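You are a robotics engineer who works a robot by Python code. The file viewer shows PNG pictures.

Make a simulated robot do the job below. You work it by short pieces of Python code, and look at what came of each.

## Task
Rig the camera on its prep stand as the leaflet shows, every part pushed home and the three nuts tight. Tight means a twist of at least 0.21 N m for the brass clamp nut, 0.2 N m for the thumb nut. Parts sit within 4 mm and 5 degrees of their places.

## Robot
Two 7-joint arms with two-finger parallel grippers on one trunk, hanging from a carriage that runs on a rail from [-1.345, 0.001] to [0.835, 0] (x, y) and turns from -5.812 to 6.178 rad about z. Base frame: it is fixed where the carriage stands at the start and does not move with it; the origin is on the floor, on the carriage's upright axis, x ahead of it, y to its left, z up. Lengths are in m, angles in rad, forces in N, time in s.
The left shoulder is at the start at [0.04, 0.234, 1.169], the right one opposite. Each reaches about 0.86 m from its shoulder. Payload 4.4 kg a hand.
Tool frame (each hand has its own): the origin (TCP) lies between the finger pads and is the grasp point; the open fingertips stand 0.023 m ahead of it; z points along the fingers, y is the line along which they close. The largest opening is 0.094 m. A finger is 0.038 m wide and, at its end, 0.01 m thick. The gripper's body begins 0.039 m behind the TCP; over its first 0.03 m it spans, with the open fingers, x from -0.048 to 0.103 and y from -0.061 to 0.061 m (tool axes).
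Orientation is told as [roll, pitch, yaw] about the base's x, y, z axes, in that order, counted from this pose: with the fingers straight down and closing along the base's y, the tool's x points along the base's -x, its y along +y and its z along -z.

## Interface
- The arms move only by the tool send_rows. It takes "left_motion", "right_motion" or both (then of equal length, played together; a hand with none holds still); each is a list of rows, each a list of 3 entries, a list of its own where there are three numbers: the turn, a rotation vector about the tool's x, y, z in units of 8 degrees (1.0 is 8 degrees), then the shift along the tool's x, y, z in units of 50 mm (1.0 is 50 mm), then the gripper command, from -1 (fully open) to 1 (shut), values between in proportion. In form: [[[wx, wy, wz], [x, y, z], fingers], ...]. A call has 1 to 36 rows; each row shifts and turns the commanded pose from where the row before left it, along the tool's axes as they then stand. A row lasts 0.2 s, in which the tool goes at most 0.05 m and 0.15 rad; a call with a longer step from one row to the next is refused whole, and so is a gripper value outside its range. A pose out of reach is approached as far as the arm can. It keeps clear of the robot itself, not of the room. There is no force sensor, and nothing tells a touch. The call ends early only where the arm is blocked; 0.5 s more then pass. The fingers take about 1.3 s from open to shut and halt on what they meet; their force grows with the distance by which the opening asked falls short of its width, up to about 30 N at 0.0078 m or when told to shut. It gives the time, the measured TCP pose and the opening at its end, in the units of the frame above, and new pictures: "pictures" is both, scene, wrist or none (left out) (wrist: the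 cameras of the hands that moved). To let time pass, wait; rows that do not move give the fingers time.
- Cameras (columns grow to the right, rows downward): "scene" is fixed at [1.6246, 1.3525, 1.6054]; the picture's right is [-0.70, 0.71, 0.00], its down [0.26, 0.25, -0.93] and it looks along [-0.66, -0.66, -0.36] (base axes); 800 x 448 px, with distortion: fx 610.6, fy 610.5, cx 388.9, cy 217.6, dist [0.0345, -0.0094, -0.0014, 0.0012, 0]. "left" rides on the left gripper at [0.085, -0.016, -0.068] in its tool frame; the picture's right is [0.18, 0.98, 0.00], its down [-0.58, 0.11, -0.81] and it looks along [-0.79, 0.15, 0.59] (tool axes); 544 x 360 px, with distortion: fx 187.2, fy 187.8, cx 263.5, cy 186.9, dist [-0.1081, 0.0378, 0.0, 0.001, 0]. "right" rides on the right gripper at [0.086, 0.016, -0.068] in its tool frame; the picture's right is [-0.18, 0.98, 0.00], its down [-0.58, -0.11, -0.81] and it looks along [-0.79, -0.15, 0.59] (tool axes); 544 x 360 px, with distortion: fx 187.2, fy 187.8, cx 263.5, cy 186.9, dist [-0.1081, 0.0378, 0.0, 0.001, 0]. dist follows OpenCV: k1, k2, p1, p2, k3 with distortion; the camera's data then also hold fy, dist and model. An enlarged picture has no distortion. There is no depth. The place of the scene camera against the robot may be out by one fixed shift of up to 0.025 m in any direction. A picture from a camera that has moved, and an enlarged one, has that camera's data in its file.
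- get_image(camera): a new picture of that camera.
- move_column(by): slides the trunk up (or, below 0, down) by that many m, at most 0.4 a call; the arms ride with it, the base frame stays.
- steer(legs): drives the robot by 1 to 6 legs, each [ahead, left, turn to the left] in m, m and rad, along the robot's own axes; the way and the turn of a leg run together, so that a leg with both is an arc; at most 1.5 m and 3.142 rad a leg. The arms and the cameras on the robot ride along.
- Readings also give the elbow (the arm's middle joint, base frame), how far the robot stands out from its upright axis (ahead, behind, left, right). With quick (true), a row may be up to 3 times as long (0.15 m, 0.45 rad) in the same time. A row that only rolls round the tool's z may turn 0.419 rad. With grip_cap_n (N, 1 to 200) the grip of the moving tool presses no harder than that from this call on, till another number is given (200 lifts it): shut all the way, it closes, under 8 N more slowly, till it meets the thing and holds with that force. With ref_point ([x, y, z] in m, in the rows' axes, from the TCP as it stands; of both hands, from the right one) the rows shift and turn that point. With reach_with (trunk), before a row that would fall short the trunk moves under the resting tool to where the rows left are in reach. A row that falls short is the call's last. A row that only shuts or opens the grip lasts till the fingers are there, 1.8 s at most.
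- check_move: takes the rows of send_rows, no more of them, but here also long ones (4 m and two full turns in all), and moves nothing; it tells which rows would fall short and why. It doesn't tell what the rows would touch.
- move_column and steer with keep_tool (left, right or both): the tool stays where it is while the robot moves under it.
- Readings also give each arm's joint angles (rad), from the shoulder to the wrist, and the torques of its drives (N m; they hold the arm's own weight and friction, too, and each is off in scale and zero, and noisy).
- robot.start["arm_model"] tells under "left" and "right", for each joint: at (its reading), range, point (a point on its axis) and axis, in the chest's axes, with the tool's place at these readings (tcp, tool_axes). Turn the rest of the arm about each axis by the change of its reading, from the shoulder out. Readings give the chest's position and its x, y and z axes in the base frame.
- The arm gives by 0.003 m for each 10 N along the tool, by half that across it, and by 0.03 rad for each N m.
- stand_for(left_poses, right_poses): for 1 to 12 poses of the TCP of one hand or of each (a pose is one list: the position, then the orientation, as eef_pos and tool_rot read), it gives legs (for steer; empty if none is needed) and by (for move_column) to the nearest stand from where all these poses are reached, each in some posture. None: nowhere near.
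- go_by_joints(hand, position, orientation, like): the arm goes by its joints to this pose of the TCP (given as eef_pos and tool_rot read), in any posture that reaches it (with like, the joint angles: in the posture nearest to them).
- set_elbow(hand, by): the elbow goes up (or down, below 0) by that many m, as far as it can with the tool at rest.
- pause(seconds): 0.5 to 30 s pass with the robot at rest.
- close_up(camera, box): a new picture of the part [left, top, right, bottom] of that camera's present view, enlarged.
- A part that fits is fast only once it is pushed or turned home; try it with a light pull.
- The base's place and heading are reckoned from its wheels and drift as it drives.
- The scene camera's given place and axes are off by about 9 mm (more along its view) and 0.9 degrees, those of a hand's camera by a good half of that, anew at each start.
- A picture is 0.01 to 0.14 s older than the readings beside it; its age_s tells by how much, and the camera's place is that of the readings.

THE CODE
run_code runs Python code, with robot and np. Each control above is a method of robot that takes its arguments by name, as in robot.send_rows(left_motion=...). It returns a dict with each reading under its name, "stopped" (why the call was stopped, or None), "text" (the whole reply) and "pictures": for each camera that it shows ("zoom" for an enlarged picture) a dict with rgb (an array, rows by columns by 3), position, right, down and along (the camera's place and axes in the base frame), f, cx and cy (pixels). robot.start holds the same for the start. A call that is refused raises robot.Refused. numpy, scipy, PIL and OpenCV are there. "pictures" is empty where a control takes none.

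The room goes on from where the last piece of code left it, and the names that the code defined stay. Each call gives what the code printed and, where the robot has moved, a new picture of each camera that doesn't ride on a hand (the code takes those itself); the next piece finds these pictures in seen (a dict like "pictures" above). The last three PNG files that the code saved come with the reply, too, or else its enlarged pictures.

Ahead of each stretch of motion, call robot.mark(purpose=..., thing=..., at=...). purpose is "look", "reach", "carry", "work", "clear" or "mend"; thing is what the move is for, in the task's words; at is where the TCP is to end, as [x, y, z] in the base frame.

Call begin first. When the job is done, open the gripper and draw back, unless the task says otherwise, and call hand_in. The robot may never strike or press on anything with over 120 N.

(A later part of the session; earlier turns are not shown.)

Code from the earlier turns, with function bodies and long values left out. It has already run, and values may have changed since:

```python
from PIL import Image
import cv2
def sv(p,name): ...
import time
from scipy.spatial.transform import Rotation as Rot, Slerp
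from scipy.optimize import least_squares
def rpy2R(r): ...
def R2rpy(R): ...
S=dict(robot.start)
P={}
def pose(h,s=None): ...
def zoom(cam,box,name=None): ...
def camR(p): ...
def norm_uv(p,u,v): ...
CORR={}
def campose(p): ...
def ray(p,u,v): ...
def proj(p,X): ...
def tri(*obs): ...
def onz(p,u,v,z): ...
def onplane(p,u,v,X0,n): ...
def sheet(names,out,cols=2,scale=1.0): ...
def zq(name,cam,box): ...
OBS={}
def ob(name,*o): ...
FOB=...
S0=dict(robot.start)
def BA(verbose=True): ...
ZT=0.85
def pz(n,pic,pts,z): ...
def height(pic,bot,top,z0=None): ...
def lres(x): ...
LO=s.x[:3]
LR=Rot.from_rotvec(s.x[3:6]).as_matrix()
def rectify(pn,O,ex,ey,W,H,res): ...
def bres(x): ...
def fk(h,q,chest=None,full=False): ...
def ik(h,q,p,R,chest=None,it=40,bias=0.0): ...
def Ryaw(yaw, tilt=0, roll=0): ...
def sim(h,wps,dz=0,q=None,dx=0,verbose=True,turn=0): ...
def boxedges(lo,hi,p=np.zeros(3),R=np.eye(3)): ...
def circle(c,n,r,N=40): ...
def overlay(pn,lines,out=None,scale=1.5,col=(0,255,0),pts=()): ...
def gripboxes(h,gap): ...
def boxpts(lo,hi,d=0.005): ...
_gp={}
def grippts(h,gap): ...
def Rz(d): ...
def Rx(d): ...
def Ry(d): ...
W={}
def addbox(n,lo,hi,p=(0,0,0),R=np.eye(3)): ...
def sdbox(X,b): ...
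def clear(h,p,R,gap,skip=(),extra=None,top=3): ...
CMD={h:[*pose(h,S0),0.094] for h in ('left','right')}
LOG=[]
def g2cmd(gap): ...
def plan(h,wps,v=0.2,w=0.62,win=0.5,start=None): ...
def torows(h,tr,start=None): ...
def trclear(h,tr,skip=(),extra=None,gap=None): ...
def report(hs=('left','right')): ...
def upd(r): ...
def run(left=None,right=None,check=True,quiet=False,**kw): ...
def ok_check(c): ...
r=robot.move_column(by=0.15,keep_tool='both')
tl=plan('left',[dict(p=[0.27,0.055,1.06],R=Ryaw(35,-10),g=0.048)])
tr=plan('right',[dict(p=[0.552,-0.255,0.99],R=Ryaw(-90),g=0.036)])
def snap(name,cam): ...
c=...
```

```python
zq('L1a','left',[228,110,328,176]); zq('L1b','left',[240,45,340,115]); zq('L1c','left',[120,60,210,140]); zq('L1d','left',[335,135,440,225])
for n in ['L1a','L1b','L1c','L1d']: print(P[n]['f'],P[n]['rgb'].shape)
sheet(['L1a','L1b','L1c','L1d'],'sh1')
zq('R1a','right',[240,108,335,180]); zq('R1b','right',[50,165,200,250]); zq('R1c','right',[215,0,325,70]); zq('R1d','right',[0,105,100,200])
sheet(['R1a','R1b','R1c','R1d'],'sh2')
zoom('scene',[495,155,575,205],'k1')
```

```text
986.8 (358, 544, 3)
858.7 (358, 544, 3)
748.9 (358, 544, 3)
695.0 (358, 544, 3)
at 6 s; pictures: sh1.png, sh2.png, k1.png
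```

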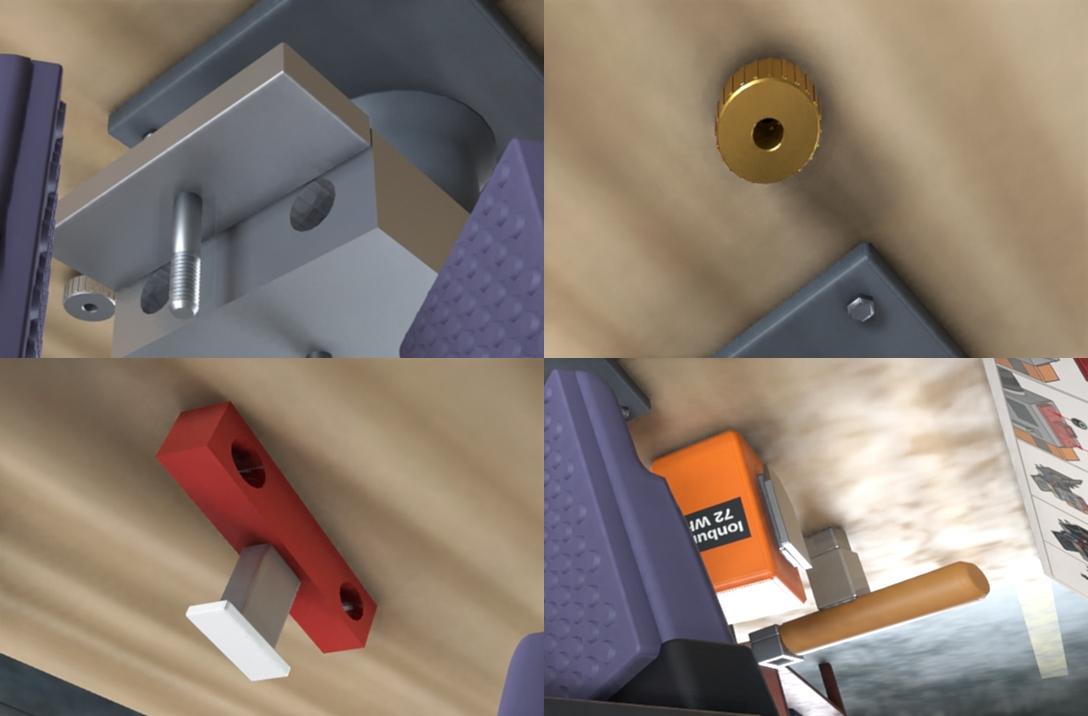

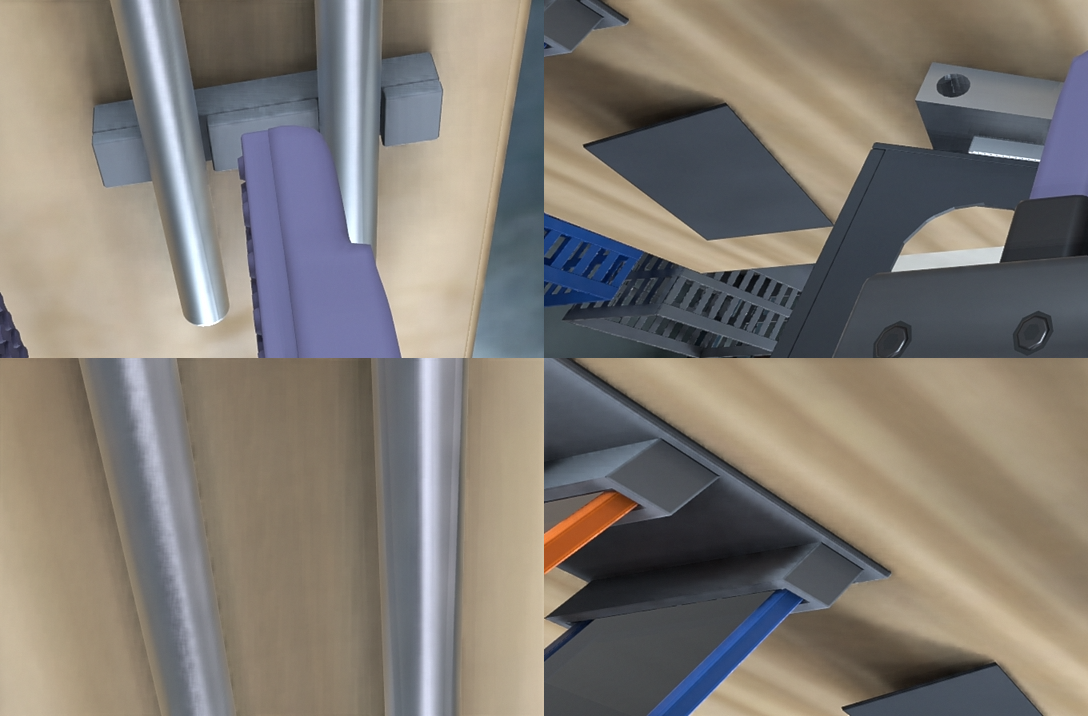

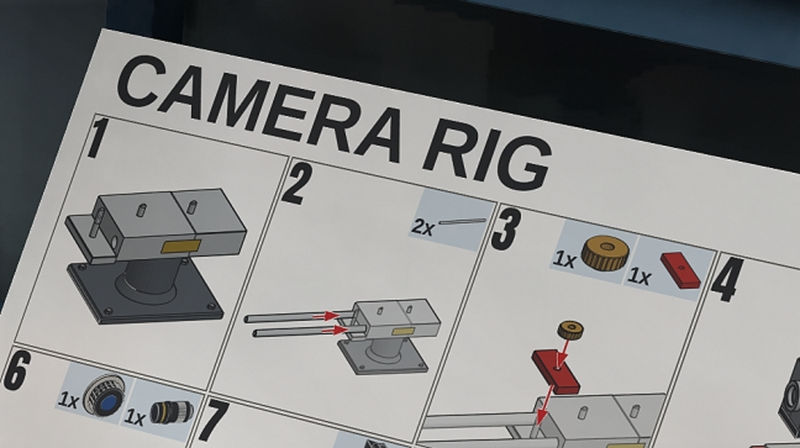

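```python
from scipy.sparse import lil_matrix
def nommount(h):
    s=1 if h=='right' else -1
    al=np.array([-0.7924,-s*0.1488,0.5915]); al/=np.linalg.norm(al); ri=np.array([-s*0.1846,0.9828,0]); ri-=al*(ri@al); ri/=np.linalg.norm(ri)
    return np.array([0.0853,s*0.0163,-0.0683]),np.array([ri,np.cross(al,ri),al]).T
STOP={}; DST={}
def stopid(p):
    if 'stop' in p: return p['stop']
    h=p['cam']; k=(h,)+tuple(np.round(p['position'],4))
    if k not in STOP:
        mp,mR=nommount(h); Rc=camR(p)@mR.T
        R=p['tR']@Rot.from_rotvec(0.5*Rot.from_matrix(p['tR'].T@Rc).as_rotvec()).as_matrix()
        pc=np.array(p['position'])-R@mp
        STOP[k]=((p['tp']+pc)/2,R)
    p['stop']=k; return k
def toolpose(p):
    if isinstance(p,str): p=P[p]
    k=stopid(p); tp,tR=STOP[k]; d=DST.get(k)
    if d is not None: tp=tp+d[3:]; tR=Rot.from_rotvec(d[:3]).as_matrix()@tR
    return tp,tR
def campose(p):
    h=p['cam']
    if h=='scene': C=np.array(p['position'],float); R=camR(p)
    else:
        tp,tR=toolpose(p); mp,mR=nommount(h); C=tp+tR@mp; R=tR@mR
    c=CORR[h]; return C+R@c[3:6],R@Rot.from_rotvec(c[:3]).as_matrix()
FOB=[(pn,u,v,{'left':'L0a','right':'R0a'}[h],sx,sy,0.094) for pn,u,v,h,sx,sy in FOB]
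CON=[]
FP=np.array([0.0186,0.0009,0.023])
def BA(verbose=True,show=None):
    global FP
    names=[n for n in OBS if len(OBS[n])>1]; cams=['scene','left','right']
    pics=sorted({o[0] for n in names for o in OBS[n]}|{f[0] for f in FOB}|{f[3] for f in FOB})
    stops=list({stopid(P[pn]) for pn in pics if P[pn]['cam']!='scene'})
    X0=np.array([tri(*OBS[n])[0] for n in names]); ns=len(stops); o=21+6*ns
    x0=np.r_[np.concatenate([CORR[c] for c in cams]),FP,np.concatenate([DST.get(k,np.zeros(6)) for k in stops]),X0.ravel()]
    by={pn:[(i,u,v) for i,n in enumerate(names) for (q,u,v) in OBS[n] if q==pn] for pn in pics}
    def res(x):
        for i,c in enumerate(cams): CORR[c]=x[6*i:6*i+6]
        for i,k in enumerate(stops): DST[k]=x[21+6*i:27+6*i]
        a,b,c_=x[18:21]; X=x[o:].reshape(-1,3); r=[]
        for pn,l in by.items():
            if l: l=np.array(l); r.append(((proj(pn,X[l[:,0].astype(int)])-l[:,1:])/1.2).ravel())
        for pn,u,v,hp,sx,sy,gap in FOB:
            tp,tR=toolpose(hp); r.append((proj(pn,tp+tR@np.array([sx*a,sy*(gap/2+b),c_]))-[u,v])/2.5)
        r+=[x[0:3]/0.012,x[3:6]/0.02]
        for i in (1,2): r+=[x[6*i:6*i+3]/0.007,x[6*i+3:6*i+6]/0.004]
        D=x[21:o].reshape(-1,6); r+=[(D[:,:3]/0.0007).ravel(),(D[:,3:]/0.00035).ravel()]
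        r.append([(a-0.019)/0.001,b/0.001,(c_-0.023)/0.001])
        L=dict(zip(names,X))
        for f in CON: r.append(np.atleast_1d(f(L)))
        return np.concatenate(r)
    s=least_squares(res,x0,loss='soft_l1',x_scale=0.002,max_nfev=25); res(s.x); FP=s.x[18:21]
    X=s.x[o:].reshape(-1,3); LM=dict(zip(names,X))
    if verbose:
        print(CORR,FP,s.cost); print([np.round(DST[k]*1000,1).tolist() for k in stops])
        for n in (show or names): print(n,LM[n],[(pn,np.round(proj(pn,LM[n])-[u,v],1).tolist()) for pn,u,v in OBS[n]])
    return LM
ob('st_front_mx',('Sst',331,60),('L1a',378,228))
ob('st_front_px',('L1a',114,358)) if False else None
ob('stud',('Sst',241,56),('L1a',184,311))
ob('tnut2',('Sst',170,338),('L0a',239,204)) if False else None
ob('tnut2',('L1a',90,307),('L0a',239,204))
ob('brass',('L1b',768-544,133))
ob('sup_a',('L1c',156,456-358),('L0e',642-544,499-358),('Sff',440,268)) if False else None
ob('sup_b',('L1c',324,653-358),('L0e',931-544,686-358),('Sff',452,360))
ob('sup_c',('L1c',362,649-358),('L0e',962-544,655-358),('Sff',499,356))
ob('sup_d',('L1c',156,456-358),('L0e',642-544,499-358))
ob('flag1',('Sfil',224,323),('R1b',583-544,146)); ob('flag2',('Sfil',134,230),('R1b',834-544,226)); ob('flag3',('Sfil',259,180),('R1b',707-544,240))
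ob('mbh2',('Smb',446,368),('R1b',953-544,85))
ob('rack1',('R1a',439,139)); 
ob('filb',('Sfil',286,354),('R1d',891-544,573-358))
for n in ['flag1','flag2','flag3','mbh2','rack1','filb','sup_b','sup_c','sup_d','stud','st_front_mx','tnut2']: print(n,tri(*OBS[n]))
```

```text
flag1 (array([ 0.2529, -0.3156,  0.9012]), array([21.4, 21.4]))
flag2 (array([ 0.148 , -0.5213,  0.854 ]), array([1.48, 1.48]))
flag3 (array([ 0.0929, -0.4828,  0.8776]), array([1.39, 1.39]))
mbh2 (array([ 0.3593, -0.369 ,  0.8666]), array([0.12, 0.12]))
rack1 (array([ 0.6196, -0.3263,  0.8673]), array([0.44, 1.09, 1.25]))
filb (array([ 0.2255, -0.3099,  0.8552]), array([2.13, 2.13]))
sup_b (array([0.496 , 0.0358, 0.8725]), array([0.8 , 1.25, 1.86]))
sup_c (array([0.4821, 0.0491, 0.8717]), array([2.9 , 2.26, 1.58]))
sup_d (array([ 0.4476, -0.0385,  0.8739]), array([0.56, 0.56]))
stud (array([0.3651, 0.1326, 0.9729]), array([0.14, 0.14]))
st_front_mx (array([0.3155, 0.1499, 0.962 ]), array([0.05, 0.05]))
tnut2 (array([0.4621, 0.1866, 0.8983]), array([11.02, 11.02]))
at 6 s; pictures: none, as the robot has not moved
```

```python
OBS['flag1']=[('Sfil',224,320),('R1b',726-544,106)]
del OBS['tnut2']; print(tri(('L1a',90,307),('Sst',146,389),('L0a',283,283)))
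ob('tnut1',('L1a',90,307))
for n in ['sup_b','sup_c','sup_d']: del OBS[n]
CON=[lambda L:np.array([L['st_front_px'][2]-L['st_rear_px'][2],L['st_front_px'][2]-L['st_front_mx'][2],L['rodA_p'][2]-L['rodA_m'][2],L['rodB_p'][2]-L['rodB_m'][2],L['rodA_p'][2]-L['rodB_p'][2],L['plh1'][2]-L['plh2'][2]])/0.0002]
t0=time.time(); LM=BA(); print(time.time()-t0)
```

```text
(array([0.5193, 0.2173, 0.8642]), array([0.01, 0.34, 0.34]))
{'scene': array([ 0.0073,  0.0087,  0.0061,  0.0042, -0.0153, -0.0197]), 'left': array([ 0.0015, -0.0064, -0.0006, -0.0068,  0.0012,  0.0019]), 'right': array([ 0.0055,  0.0131,  0.0012,  0.0026, -0.0028, -0.0047])} [0.0185 0.0009 0.023 ] 18.657879706734708
[[0.0, 0.1, -0.0, -0.1, -0.0, 0.1], [0.1, -0.0, -0.0, -0.0, 0.1, -0.1], [-0.1, 0.0, -0.1, 0.1, -0.2, -0.1], [0.2, 0.0, 0.1, 0.0, 0.1, 0.1]]
pin1 [0.3661 0.1909 0.9742] [('Sst', [0.7, 0.2]), ('L0a', [-0.5, 0.3])]
pin2 [0.3664 0.2602 0.9746] [('Sst', [0.2, 0.0]), ('L0a', [-0.1, 0.1])]
st_rear_px [0.4155 0.3202 0.9613] [('Sst', [1.0, -0.1]), ('L0a', [-0.9, 0.4])]
st_front_px [0.416  0.1504 0.9614] [('Sst', [-0.4, -0.2]), ('L0a', [0.4, -0.3])]
ledge_px [0.416  0.1152 0.9351] [('Sst', [-1.6, -0.8]), ('L0a', [1.1, 0.1]), ('L0e', [0.1, -0.6])]
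st_seam_px [0.4161 0.251  0.9616] [('Sst', [-0.2, -0.0]), ('L0a', [0.2, -0.1])]
tnut1 [0.5196 0.2177 0.8637] [('Sst', [-0.3, -0.2]), ('L0a', [0.4, 0.0]), ('L1a', [0.1, -0.2])]
wheel [0.4612 0.4025 0.8732] [('Slens', [0.4, -0.0]), ('L0b', [-0.5, 0.2])]
lens [0.5687 0.334  0.9661] [('Slens', [0.1, 0.1]), ('L0b', [-0.2, 0.1])]
plh1 [0.562  0.5805 0.8579] [('Spl', [-0.2, -0.1]), ('L0b', [0.5, 0.1])]
plh2 [0.4995 0.6608 0.8579] [('Spl', [-0.3, 0.2]), ('L0b', [0.5, -0.2])]
hold1 [0.51   0.5151 0.8514] [('Spl', [0.1, -0.0]), ('L0b', [-0.3, 0.1])]
rodA_p [ 0.5524 -0.0806  0.8694] [('Srod', [-0.4, 0.3]), ('L0d', [0.2, -0.6])]
rodB_p [ 0.5973 -0.0804  0.8694] [('Srod', [-0.2, -0.5]), ('L0d', [0.5, -0.3]), ('R0b', [-0.2, -0.0])]
rodB_m [ 0.598  -0.3804  0.8694] [('Srod', [0.5, -0.0]), ('R0a', [-0.2, 0.4])]
rodA_m [ 0.553  -0.381   0.8694] [('Srod', [-0.2, -0.8]), ('R0a', [0.2, -0.1])]
rack1 [ 0.6211 -0.3265  0.8674] [('Srod', [-0.1, -0.0]), ('R0a', [0.1, 0.1]), ('R1a', [-0.2, 0.0])]
rack2 [ 0.6206 -0.1471  0.8666] [('Srod', [-0.2, 1.0]), ('R0b', [0.4, -0.5]), ('L0d', [-1.1, 1.3])]
st_front_mx [0.316  0.1508 0.9614] [('Sst', [0.8, 0.0]), ('L1a', [-0.3, -0.1])]
stud [0.3657 0.1333 0.9725] [('Sst', [0.6, 0.0]), ('L1a', [-0.3, -0.0])]
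flag1 [ 0.2054 -0.3806  0.8514] [('Sfil', [0.1, -0.3]), ('R1b', [0.2, -0.3])]
flag2 [ 0.1427 -0.5294  0.8504] [('Sfil', [-0.0, 0.0]), ('R1b', [-0.0, 0.1])]
flag3 [ 0.0904 -0.4873  0.8757] [('Sfil', [0.0, -0.4]), ('R1b', [0.1, -0.5])]
mbh2 [ 0.3557 -0.3754  0.8628] [('Smb', [0.2, -0.1]), ('R1b', [0.2, -0.1])]
filb [ 0.2221 -0.3143  0.8516] [('Sfil', [-0.6, 4.0]), ('R1d', [-0.7, 1.1])]
14.734058618545532
at 6 s; pictures: none, as the robot has not moved
```

```python
ZT=0.8495
ey=np.array([0,1.,0]); ex=np.array([1.,0,0]); ez=np.array([0,0,1.])
for uv in [(312,205),(290,210),(335,200),(155,290),(371,146),(371,127)]: print(uv,onplane('L1a',*uv,[0,0.1506,0],ey))
for uv in [(283,73),(283,43)]: print(uv,onplane('L1a',*uv,[0,0.1153,0],ey))
XS=0.366; YF=0.1506; ZS=0.9614; ZR=0.9434
L=boxedges([XS-0.05,YF,ZS-0.03],[XS+0.05,YF+0.17,ZS])+boxedges([XS-0.05,YF-0.035,0.927],[XS+0.05,YF,0.9352])
L+=[circle([XS+s*0.03,YF,ZR],ey,0.008) for s in (-1,1)]
overlay('L1a',L,'o1',2.5)
L=[]
for a,b in (('rodA_p','rodA_m'),('rodB_p','rodB_m')):
    for y in np.linspace(0,1,21): L.append(circle(LM[a]*(1-y)+LM[b]*y,ey,0.0075))
ims=[overlay(n,L,None,1) for n in ('R1a','R1c','R0a','R0b')]
Image.fromarray(np.vstack([np.hstack(ims[:2]),np.hstack(ims[2:])])).save('o2.png')
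print('brass',tri(('L1b',768-544,133),('Sst',279,203)), onz('L1b',768-544,133,ZT+0.012), onz('L1b',768-544,133,ZT+0.014))
```

```text
(312, 205) [0.336  0.1506 0.9436]
(290, 210) [0.3435 0.1506 0.9412]
(335, 200) [0.3284 0.1506 0.9461]
(155, 290) [0.3975 0.1506 0.9429]
(371, 146) [0.3163 0.1506 0.9352]
(371, 127) [0.316  0.1506 0.929 ]
(283, 73) [0.316  0.1153 0.9364]
(283, 43) [0.3159 0.1153 0.9267]
brass (array([0.2997, 0.0978, 0.8602]), array([0.44, 0.44])) [0.2989 0.0975 0.8615] [0.2982 0.0966 0.8635]
at 6 s; pictures: o1.png, o2.png
```

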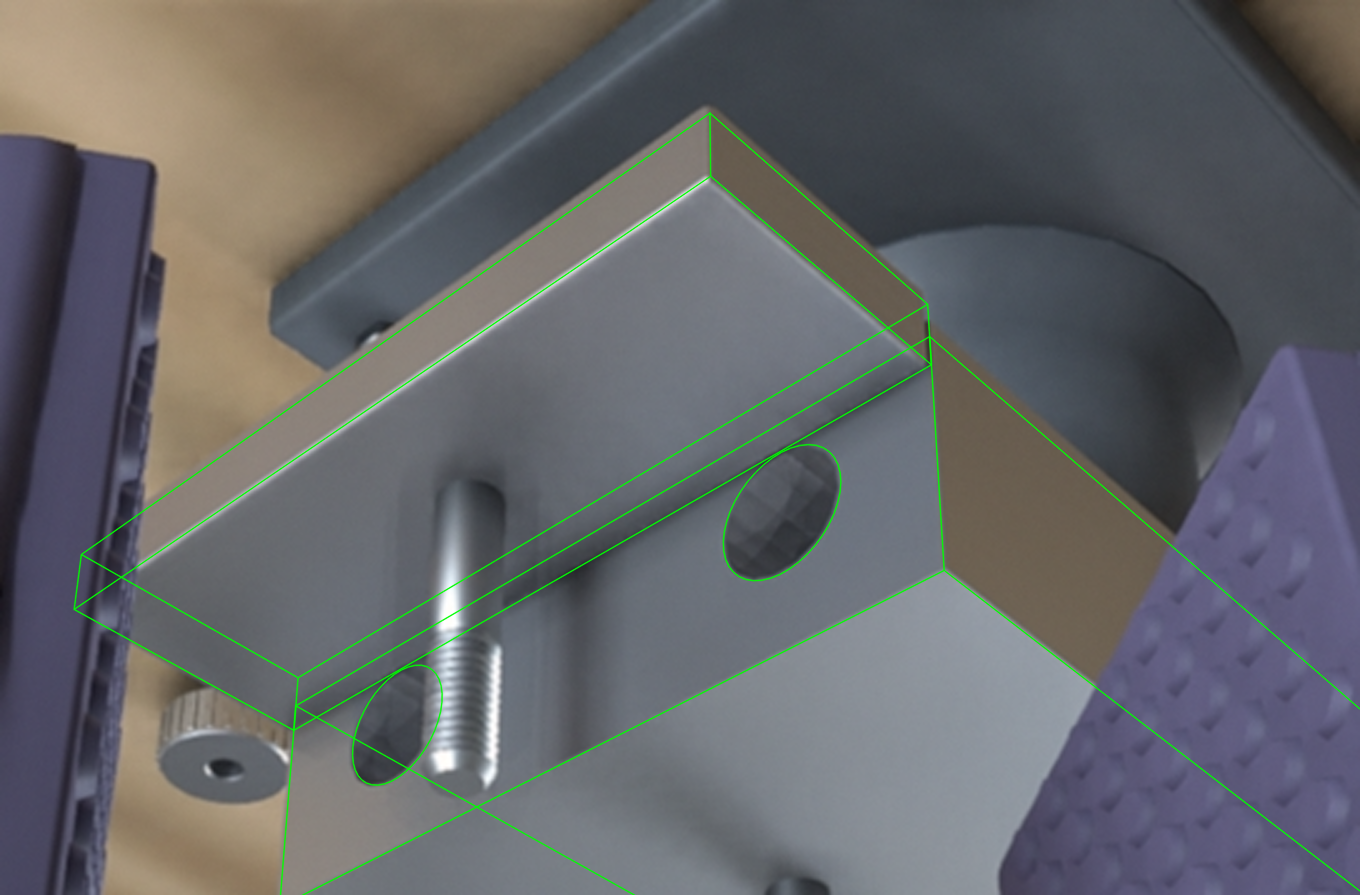

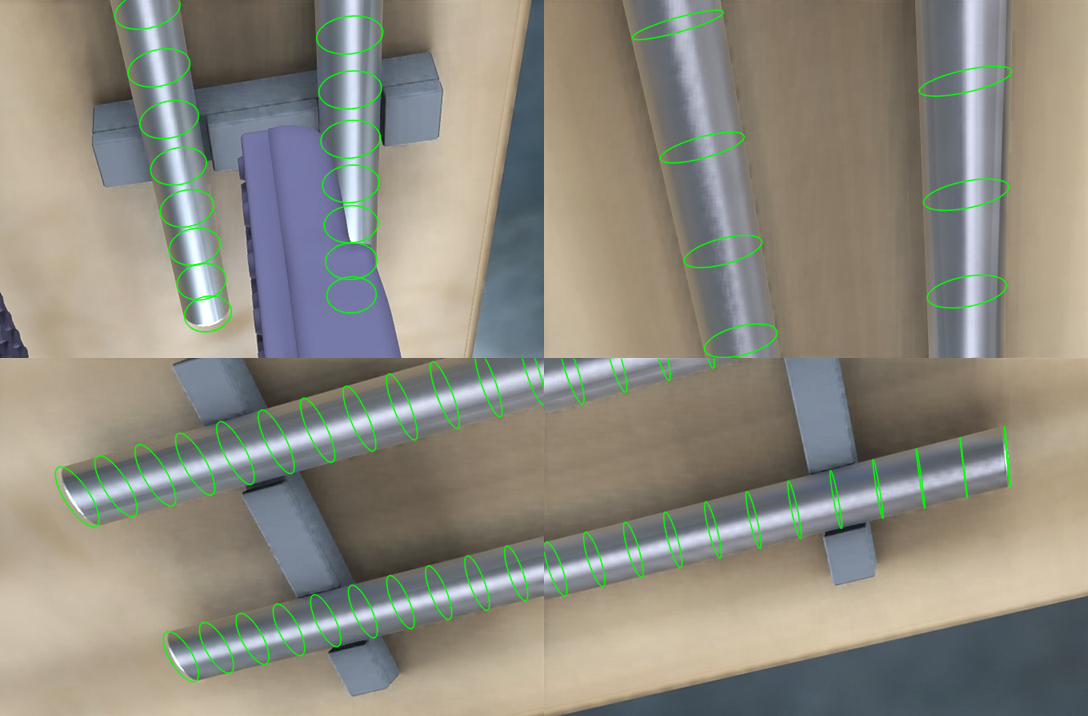

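```python
def est(h):
    r=robot.get_image(camera=h); p=r['pictures'][h]; p['cam']=h; p['tp'],p['tR']=pose(h); return toolpose(p)
def sync(h,k=1.0):
    p,R=est(h); cp,cR,g=CMD[h]
    d=Rot.from_matrix(R@cR.T).as_rotvec(); print('sync',h,np.round((p-cp)*1000,1),np.round(d*1000,1))
    CMD[h][0]=cp+k*(p-cp); CMD[h][1]=Rot.from_rotvec(k*d).as_matrix()@cR
def grip(left=None,right=None,**kw):
    A={}
    for h,g in (('left',left),('right',right)):
        if g is not None: A[h+'_motion']=[[[0,0,0],[0,0,0],g2cmd(g)]]; CMD[h][2]=g
    r=robot.send_rows(**A,**kw); upd(r); print('grip t',S['clock'],r['stopped'],S['left_finger_gap'],S['right_finger_gap'])
sync('left'); sync('right')
addbox('table',[-0.05,-0.58,0.8],[0.65,0.75,ZT])
NUT=np.array([0.2994,0.0977,ZT])
print('nut dia',np.linalg.norm(onz('L1b',718-544,130,0.861)-onz('L1b',820-544,130,0.861)))
Rn=Ryaw(10,-37); pn_=NUT+[0,0,0.002]-Rn@np.array([0.019,0,0.023])
print(pn_,clear('left',pn_,Rn,0.046))
tl=plan('left',[dict(p=pn_-0.06*Rn[:,2]+[0,0,0.015],R=Rn,g=0.046),dict(p=pn_,v=0.08)])
print(trclear('left',tl)); sim('left',[(t[0],t[1]) for t in tl[::4]])
Rr=Ryaw(-90+0.12); pr=np.array([0.5528,-0.262,0.8755])
tr=plan('right',[dict(p=pr+[0,0,0.05],R=Rr,g=0.034,v=0.12),dict(p=pr,v=0.08)])
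print(robot.check_move(left_motion=torows('left',tl))['text'])
```

```text
sync left [-1.4 -0.1 -0.4] [ 0.5  2.5 -3.5]
sync right [ 0.2 -0.3  1.5] [ 0.2  0.7 -2.1]
nut dia 0.028783655992439858
[0.3007 0.0979 0.8813] [(2.0, 'table', [0.019, 0.023, 0.023]), (10.6, 'ledge', [-0.049, 0.012, -0.044]), (17.6, 'foot', [0.0, 0.033, 0.023])]
[(2.0, 'table', 12, [0.019, 0.023, 0.023]), (10.6, 'ledge', 12, [-0.049, 0.012, -0.044]), (17.6, 'foot', 12, [0.0, 0.033, 0.023]), (26.9, 'slab', 9, [-0.02, 0.037, 0.0])]
[0.268 0.056 1.055] [ 1.27  0.35 -1.73  2.45  1.11 -1.8   2.69] elbow [0.39 0.33 1.21] err 0.0000
[0.266 0.08  0.982] [ 1.28  0.28 -2.13  2.44  0.62 -1.83  2.61] elbow [0.39 0.31 1.2 ] err 0.0000
[0.281 0.094 0.916] [ 1.17  0.31 -2.29  2.3   0.28 -1.8   2.45] elbow [0.37 0.33 1.16] err 0.0000
[0.301 0.098 0.881] [ 1.1   0.37 -2.25  2.18  0.2  -1.7   2.36] elbow [0.35 0.34 1.14] err 0.0000
every row is in reach
at 6 s; pictures: scene
```

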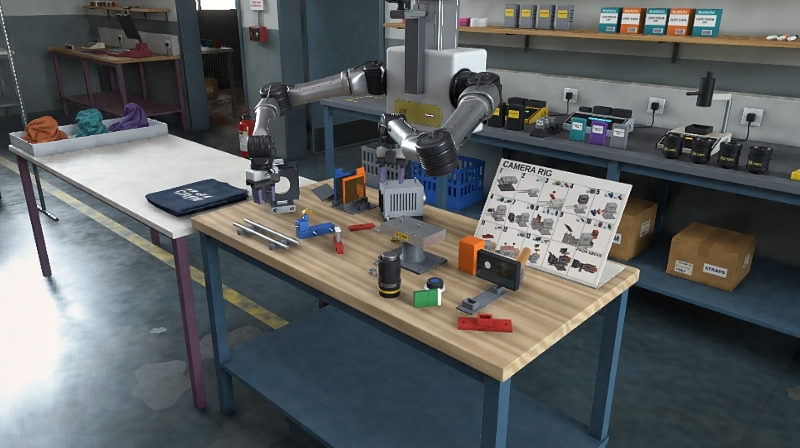

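```python
robot.mark(purpose='reach',thing='first rod and brass clamp nut',at=pr.tolist())
run(left=tl,right=tr)
for h in ('left','right'): sync(h,0)
snap('L2','left'); snap('R2','right')
```

```text
t 9.4 rows 13
left p [0.3029 0.0988 0.8814] err mm [2.2 0.9 0.1] rot mrad [-2.1  2.4  5.3] gap 0.047 
   q [1.089, 0.372, -2.241, 2.175, 0.206, -1.698, 2.351] tq [12.15, 0.29, 3.75, 4.74, -0.52, -0.38, 0.29] elb [0.3498, 0.3474, 1.1398]
right p [ 0.5523 -0.2617  0.8741] err mm [-0.5  0.3 -1.4] rot mrad [-0.   1.  -2.3] gap 0.0346 
   q [1.159, 0.663, -1.731, 1.347, -1.82, 1.107, -0.801] tq [22.5, 2.95, 6.93, 0.24, 0.03, -0.07, 0.01] elb [0.3265, -0.4411, 1.1903]
sync left [2.6 0.5 0.6] [-1.6  1.9  5.1]
sync right [ 0.2  0.5 -0.9] [ 0.6  1.8 -2.4]
at 9 s; pictures: scene, L2.png, R2.png
```

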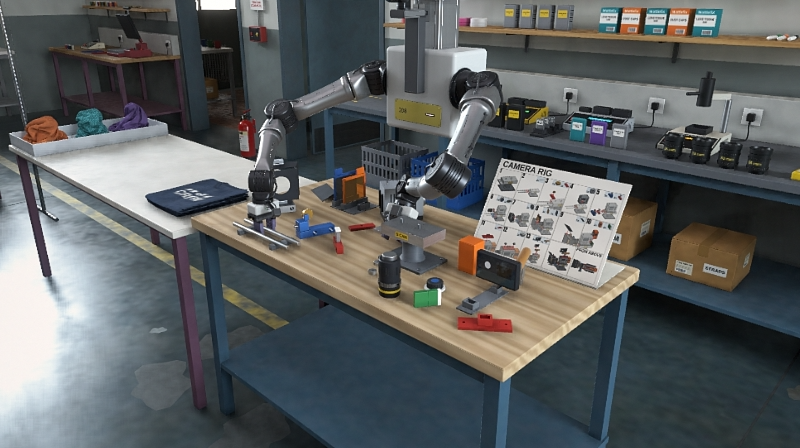

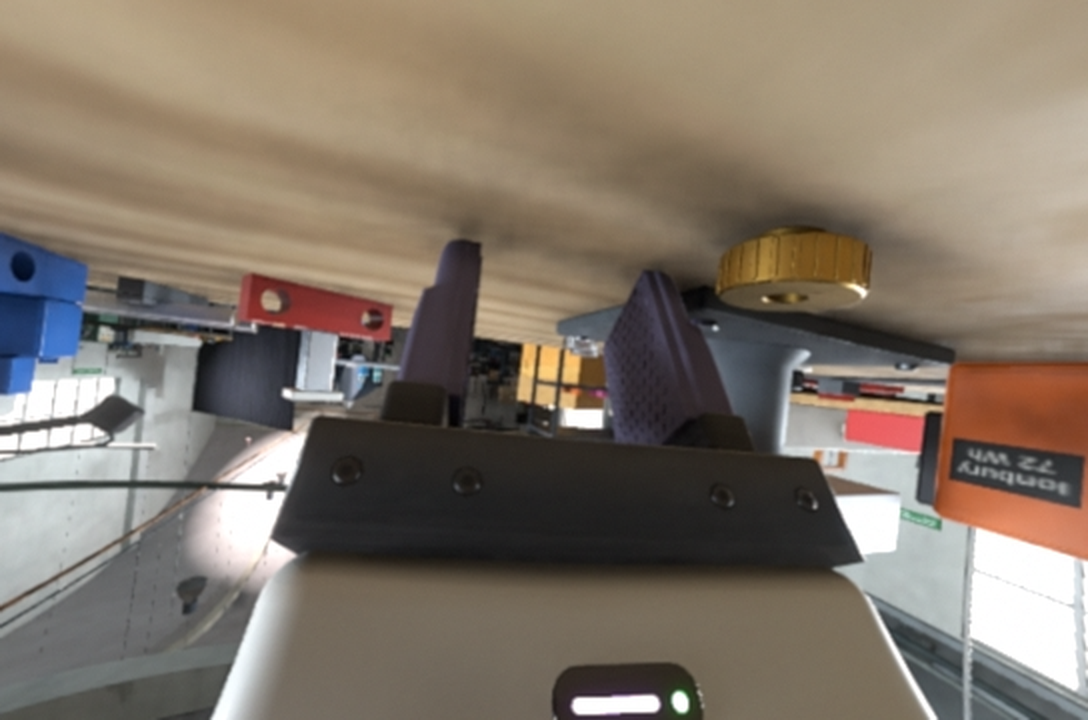

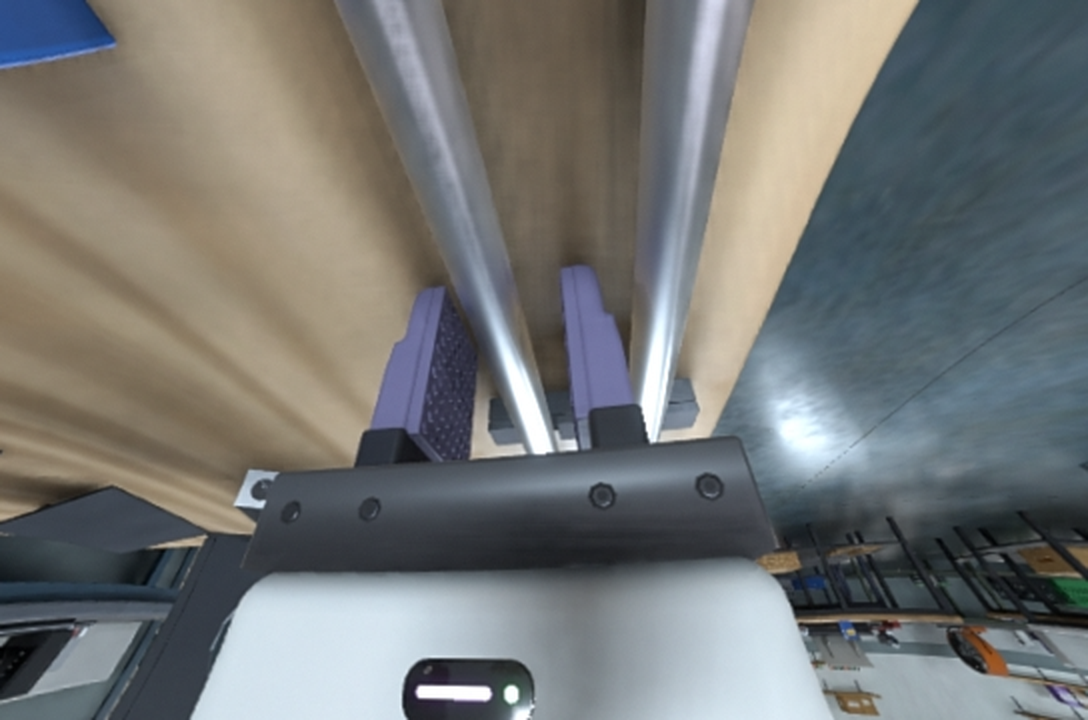

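```python
zq('L2a','left',[340,95,460,175]); sv(P['L2a'],'L2a.png'); zoom('scene',[365,205,465,280],'Sst2')
print(campose(P['L2']),toolpose('L2'))
print(proj('L2',NUT+[0,0,0.006])*2, proj('L1',NUT+[0,0,0.012])*2)
print(onz('L2',793/2,297/2,0.8615), ray('L2',793/2,265/2))
```

```text
(array([0.2027, 0.0572, 0.8873]), array([[-0.3147, -0.0369,  0.9485],
       [ 0.9425,  0.1064,  0.3169],
       [-0.1126,  0.9936,  0.0013]])) (array([0.3033, 0.0984, 0.8819]), array([[-0.787 , -0.1786,  0.5906],
       [-0.1437,  0.9839,  0.1062],
       [-0.6001, -0.0013, -0.8   ]]))
[567.0964 264.1322] [560.9976 139.4065]
[0.2653 0.1439 0.8615] (array([0.2027, 0.0572, 0.8873]), array([ 0.5625,  0.7701, -0.3008]))
at 9 s; pictures: L2a.png, Sst2.png
```

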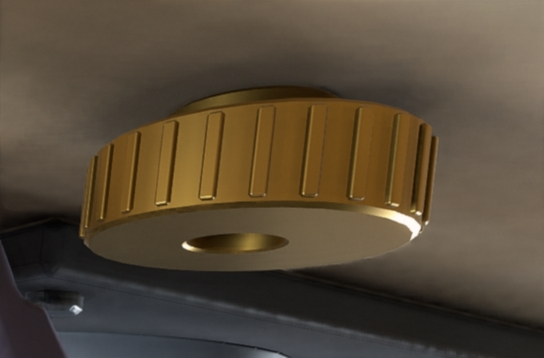

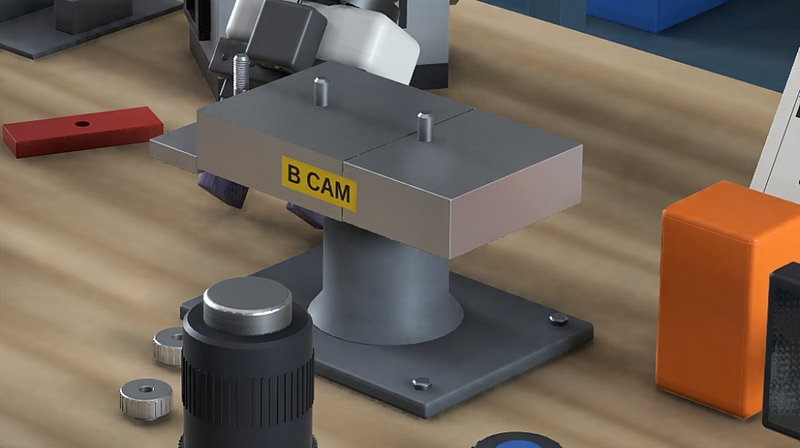

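```python
def fitcirc(obs,x0,free,n=ez):
    # obs: list of (pic,[(u,v)...]) of points on a circle; x0=[cx,cy,cz,r]
    x0=np.array(x0,float)
    def f(z):
        x=x0.copy(); x[free]=z; r=[]
        for pn,pts in obs:
            q=proj(pn,circle(x[:3],n,x[3],720))
            for uv in pts:
                i=np.argmin(((q[:-1]-uv)**2).sum(1)); t=q[i+1]-q[i]; t/=np.linalg.norm(t); d=np.array(uv)-q[i]; r.append(t[0]*d[1]-t[1]*d[0])
        return np.array(r)
    s=least_squares(f,x0[free],x_scale=0.001,diff_step=1e-4); x=x0.copy(); x[free]=s.x; return x,np.round(s.fun,1)
def nutlines(c,H=0.012,r=0.014,rh=0.0045,rc=0.009,hc=0.003):
    c=np.array(c); return [circle(c+[0,0,H-0.0005],ez,r),circle(c+[0,0,H],ez,rh),circle(c+[0,0,hc+0.0005],ez,r),circle(c,ez,rc)]
def f(x):
    c=np.array([x[0],x[1],ZT]); H,r,hc=x[2:5]; o=[]
    o+=list(proj('L2a',c+[0,0,H])-[235,243])
    q=proj('L2a',circle(c+[0,0,H-0.0005],ez,r,360)); o+=[q[:,0].min()-82,q[:,0].max()-424]
    o+=list(proj('L1b',np.array([x[5],x[6],ZT+H]))-[224,133]); q=proj('L1b',circle([x[5],x[6],ZT+H-0.0005],ez,r,360)); o+=[q[:,0].min()-174,q[:,0].max()-276]
    q=proj('L2a',circle(c+[0,0,hc],ez,r,360)); o+=[q[:,1].min()-99]
    o+=[(H-0.012)/0.001]
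    return np.array(o)
s=least_squares(f,[0.265,0.144,0.012,0.014,0.003,0.2994,0.0977],x_scale=0.001); print(s.x,s.fun)
NUT=np.array([s.x[0],s.x[1],ZT])
overlay('L2a',nutlines(NUT,s.x[2],s.x[3],hc=s.x[4]-0.0005),'o1',2)
r=robot.get_image(camera='scene'); a=r['pictures']['scene']['rgb'].astype(int); b=P['S']['rgb'].astype(int)
d=np.abs(cv2.GaussianBlur((a-b).astype(np.float32),(3,3),0)).max(2)
Image.fromarray(np.clip(d[140:380,180:650]*5,0,255).astype(np.uint8)).resize((1175,600)).save('diff.png')
```

```text
[0.2613 0.1358 0.0143 0.0144 0.005  0.2979 0.0966] [-0.4847 -0.2705  0.5005  0.0465  0.4879  0.0609 -0.8349  0.3391  0.      2.3244]
at 9 s; pictures: o1.png, diff.png
```

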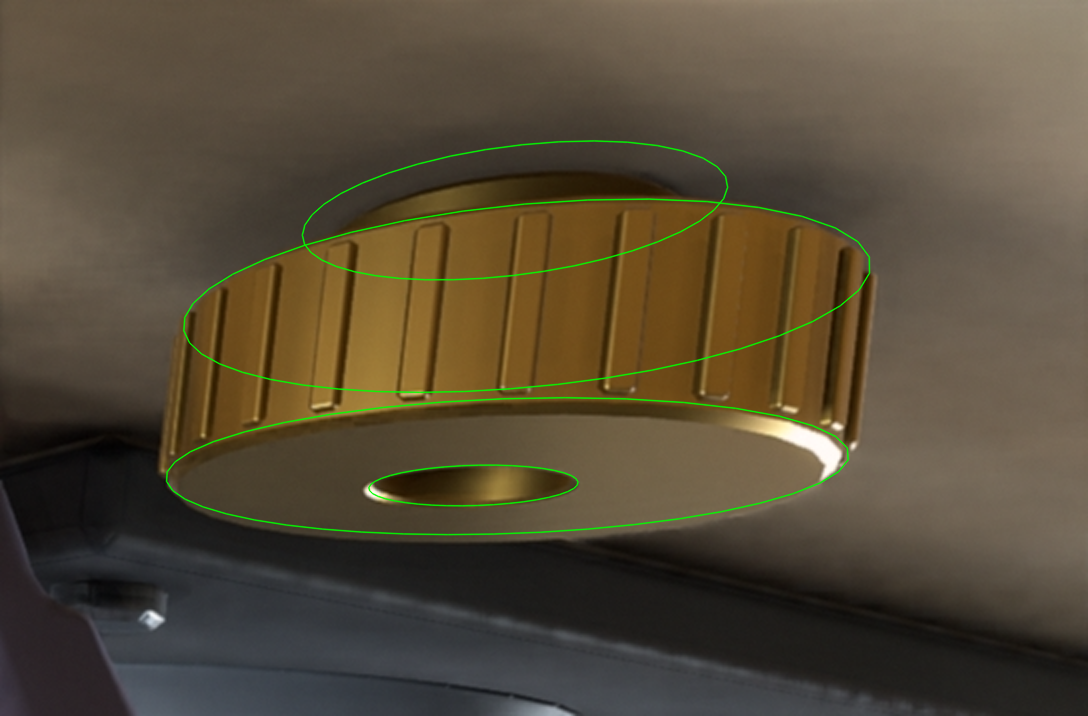

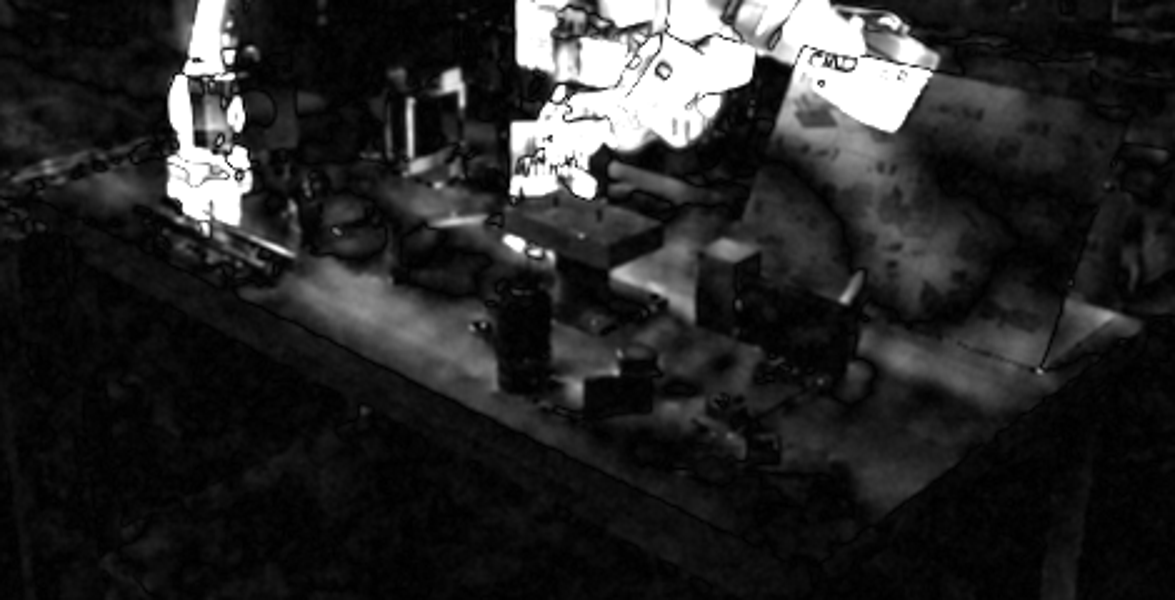

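```python
sync('left')
robot.mark(purpose='mend',thing='brass clamp nut',at=[0.262,0.137,0.93])
p0=CMD['left'][0]
tl=plan('left',[dict(p=p0+[-0.012,0,0.035],v=0.1),dict(p=[0.260,0.137,0.93],R=Ryaw(0),g=0.05)])
print(trclear('left',tl))
addbox('nut',[-0.015,-0.015,0],[0.015,0.015,0.014],NUT); print(trclear('left',tl))
tr=plan('right',[dict(g=0.0,T=1.2)])
if trclear('left',tl,skip=('table','nut'))[0][0]>4: 
    run(left=tl,right=tr); snap('L3','left'); snap('R3','right'); sync('left',0); sync('right',0)
```

```text
sync left [2.6 0.5 0.6] [-1.6  1.9  5.1]
[(6.4, 'table', 0, [0.019, 0.033, 0.023]), (12.1, 'ledge', 2, [-0.02, 0.023, 0.0]), (13.9, 'slab', 9, [-0.049, 0.017, -0.044]), (18.2, 'foot', 0, [0.005, 0.033, 0.023])]
[(6.4, 'table', 0, [0.019, 0.033, 0.023]), (10.6, 'nut', 0, [0.019, 0.033, 0.008]), (12.1, 'ledge', 2, [-0.02, 0.023, 0.0]), (13.9, 'slab', 9, [-0.049, 0.017, -0.044])]
t 11.9 rows 10
left p [0.2593 0.1377 0.9292] err mm [-0.7  0.7 -0.8] rot mrad [ 1. -1.  1.] gap 0.0502 
   q [1.29, 0.613, -2.157, 2.351, 0.845, -1.253, 1.936] tq [11.84, 1.59, 4.14, 4.66, 0.01, -0.15, 0.29] elb [0.3431, 0.4243, 1.2128]
right p [ 0.5522 -0.2617  0.8739] err mm [-0.6  0.3 -1.6] rot mrad [-0.   1.  -2.3] gap 0.014 
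   q [1.159, 0.665, -1.73, 1.349, -1.82, 1.107, -0.801] tq [23.35, 3.49, 7.42, 0.75, 0.02, 0.07, 0.11] elb [0.3265, -0.4411, 1.1903]
sync left [-0.4  0.1 -0.4] [ 0.2 -1.9  2.6]
sync right [ 0.1  0.4 -1. ] [ 0.8  1.8 -2.1]
at 12 s; pictures: scene, L3.png, R3.png
```

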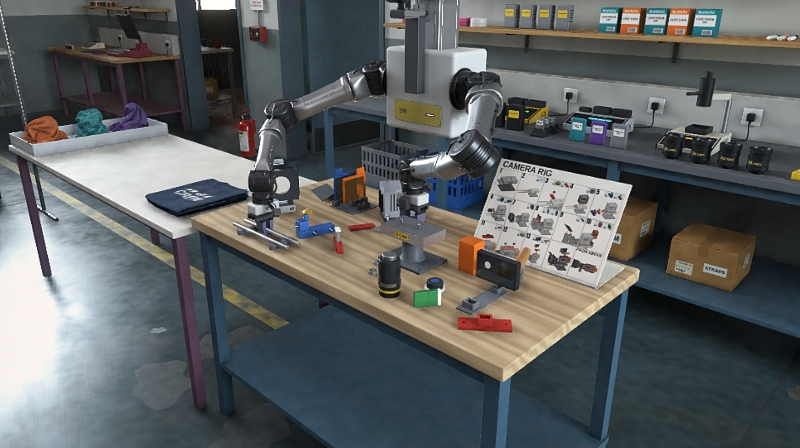

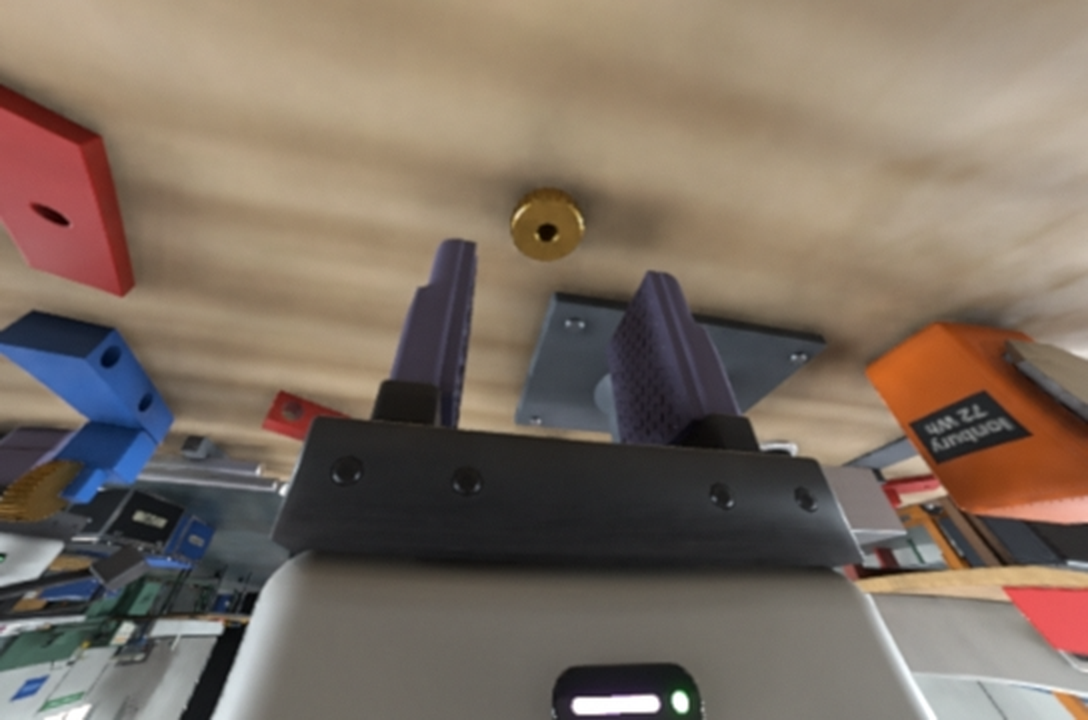

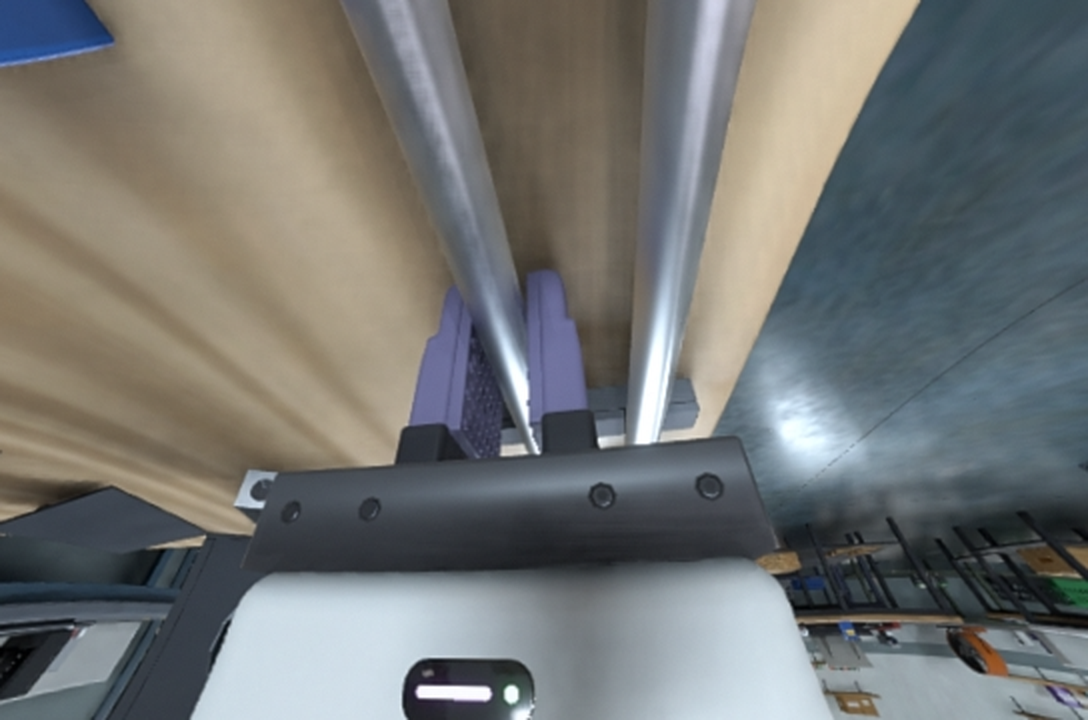

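```python
zq('L3a','left',[228,85,320,145]); zq('L3b','left',[245,135,425,225]); zq('L3c','left',[0,35,110,160]); zq('L3d','left',[420,150,544,270])
sheet(['L3a','L3b','L3c','L3d'],'sh1')
```

```text
at 12 s; pictures: sh1.png
```

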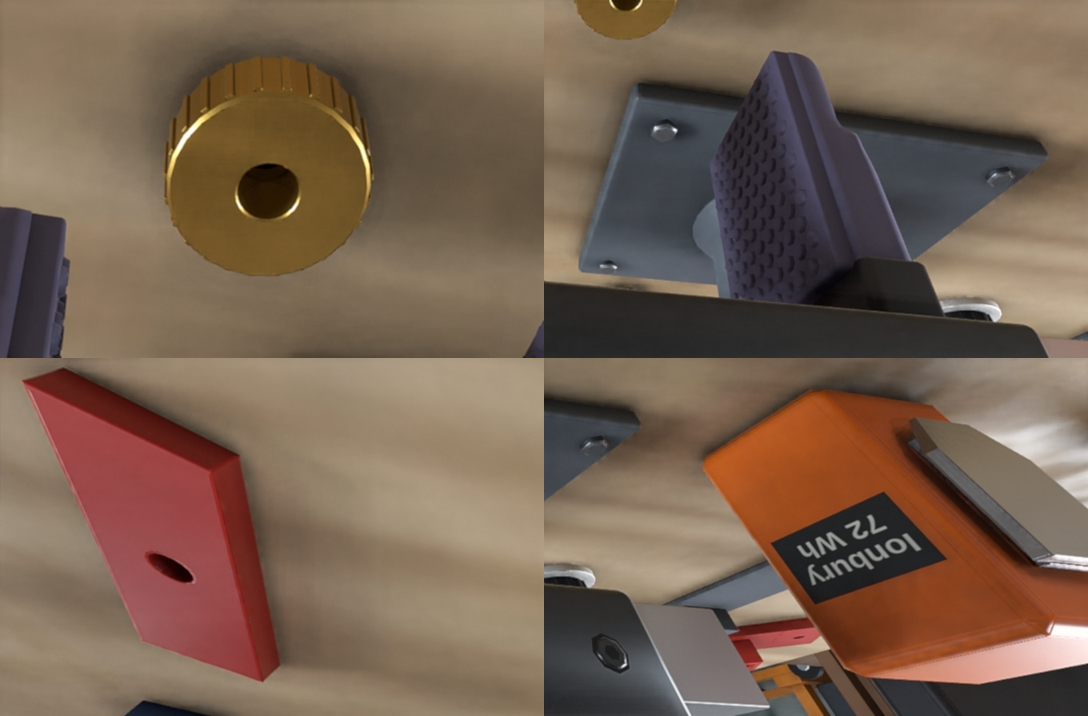

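```python
print('nut',tri(('L3a',268,192),('L2a',235,243)))
print('barhole',tri(('L3c',171,568-358),('Sff',637,192)))
for a,b in (((24,381-358),(720,170)),((211,472-358),(738,189)),((262,681-358),(554,211)),((141,640-358),(537,193))): print(tri(('L3c',*a),('Sff',*b)))
print(tri(('L3b',664-544,131),('L1b',861-544,309)))
print(tri(('L3b',1001-544,178),('Sst',558,319)))
```

```text
nut (array([0.2619, 0.1373, 0.8633]), array([0.38, 0.38]))
barhole (array([ 0.2914, -0.0672,  0.8592]), array([0.27, 0.27]))
(array([ 0.2453, -0.0596,  0.8594]), array([0.07, 0.07]))
(array([ 0.2588, -0.0335,  0.8603]), array([0.62, 0.62]))
(array([ 0.3367, -0.0737,  0.86  ]), array([1.22, 1.22]))
(array([ 0.3236, -0.1003,  0.8589]), array([0.16, 0.16]))
(array([0.3136, 0.1641, 0.8616]), array([0.28, 0.28]))
(array([0.3145, 0.3064, 0.8613]), array([0.18, 0.18]))
at 12 s; pictures: none, as the robot has not moved
```

```python
NUT=np.array([0.2619,0.1373,ZT]); del W['nut']
sync('left',0.6)
robot.mark(purpose='reach',thing='brass clamp nut',at=[0.2619,0.1373,0.8765])
tl=plan('left',[dict(p=NUT+[0,0,0.027],R=Ryaw(0),g=0.044,v=0.07)])
print(trclear('left',tl)); run(left=tl)
zq('L4a','left',[205,110,335,200]); overlay('L4a',nutlines(NUT,0.014,0.0143,hc=0.004),'o1',1.5); print(toolpose('L4a'))
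```

```text
sync left [-0.4  0.1 -0.4] [ 0.2 -1.9  2.6]
[(4.0, 'table', 6, [-0.019, 0.022, 0.023]), (5.1, 'ledge', 6, [-0.049, -0.017, -0.058]), (5.1, 'slab', 6, [-0.049, 0.017, -0.082]), (17.1, 'foot', 6, [-0.019, 0.022, 0.018])]
t 14.1 rows 7
left p [0.2602 0.1378 0.8763] err mm [-1.7  0.5 -0.2] rot mrad [ 0.  2. -5.] gap 0.0439 
   q [1.203, 0.585, -2.199, 2.22, 0.764, -1.178, 1.906] tq [11.68, 1.37, 4.06, 4.56, 0.15, -0.02, 0.2] elb [0.3355, 0.4204, 1.1835]
(array([0.2608, 0.1377, 0.8767]), array([[-1.    ,  0.0051, -0.0012],
       [ 0.0051,  1.    ,  0.0002],
       [ 0.0012,  0.0002, -1.    ]]))
at 14 s; pictures: scene, o1.png
```

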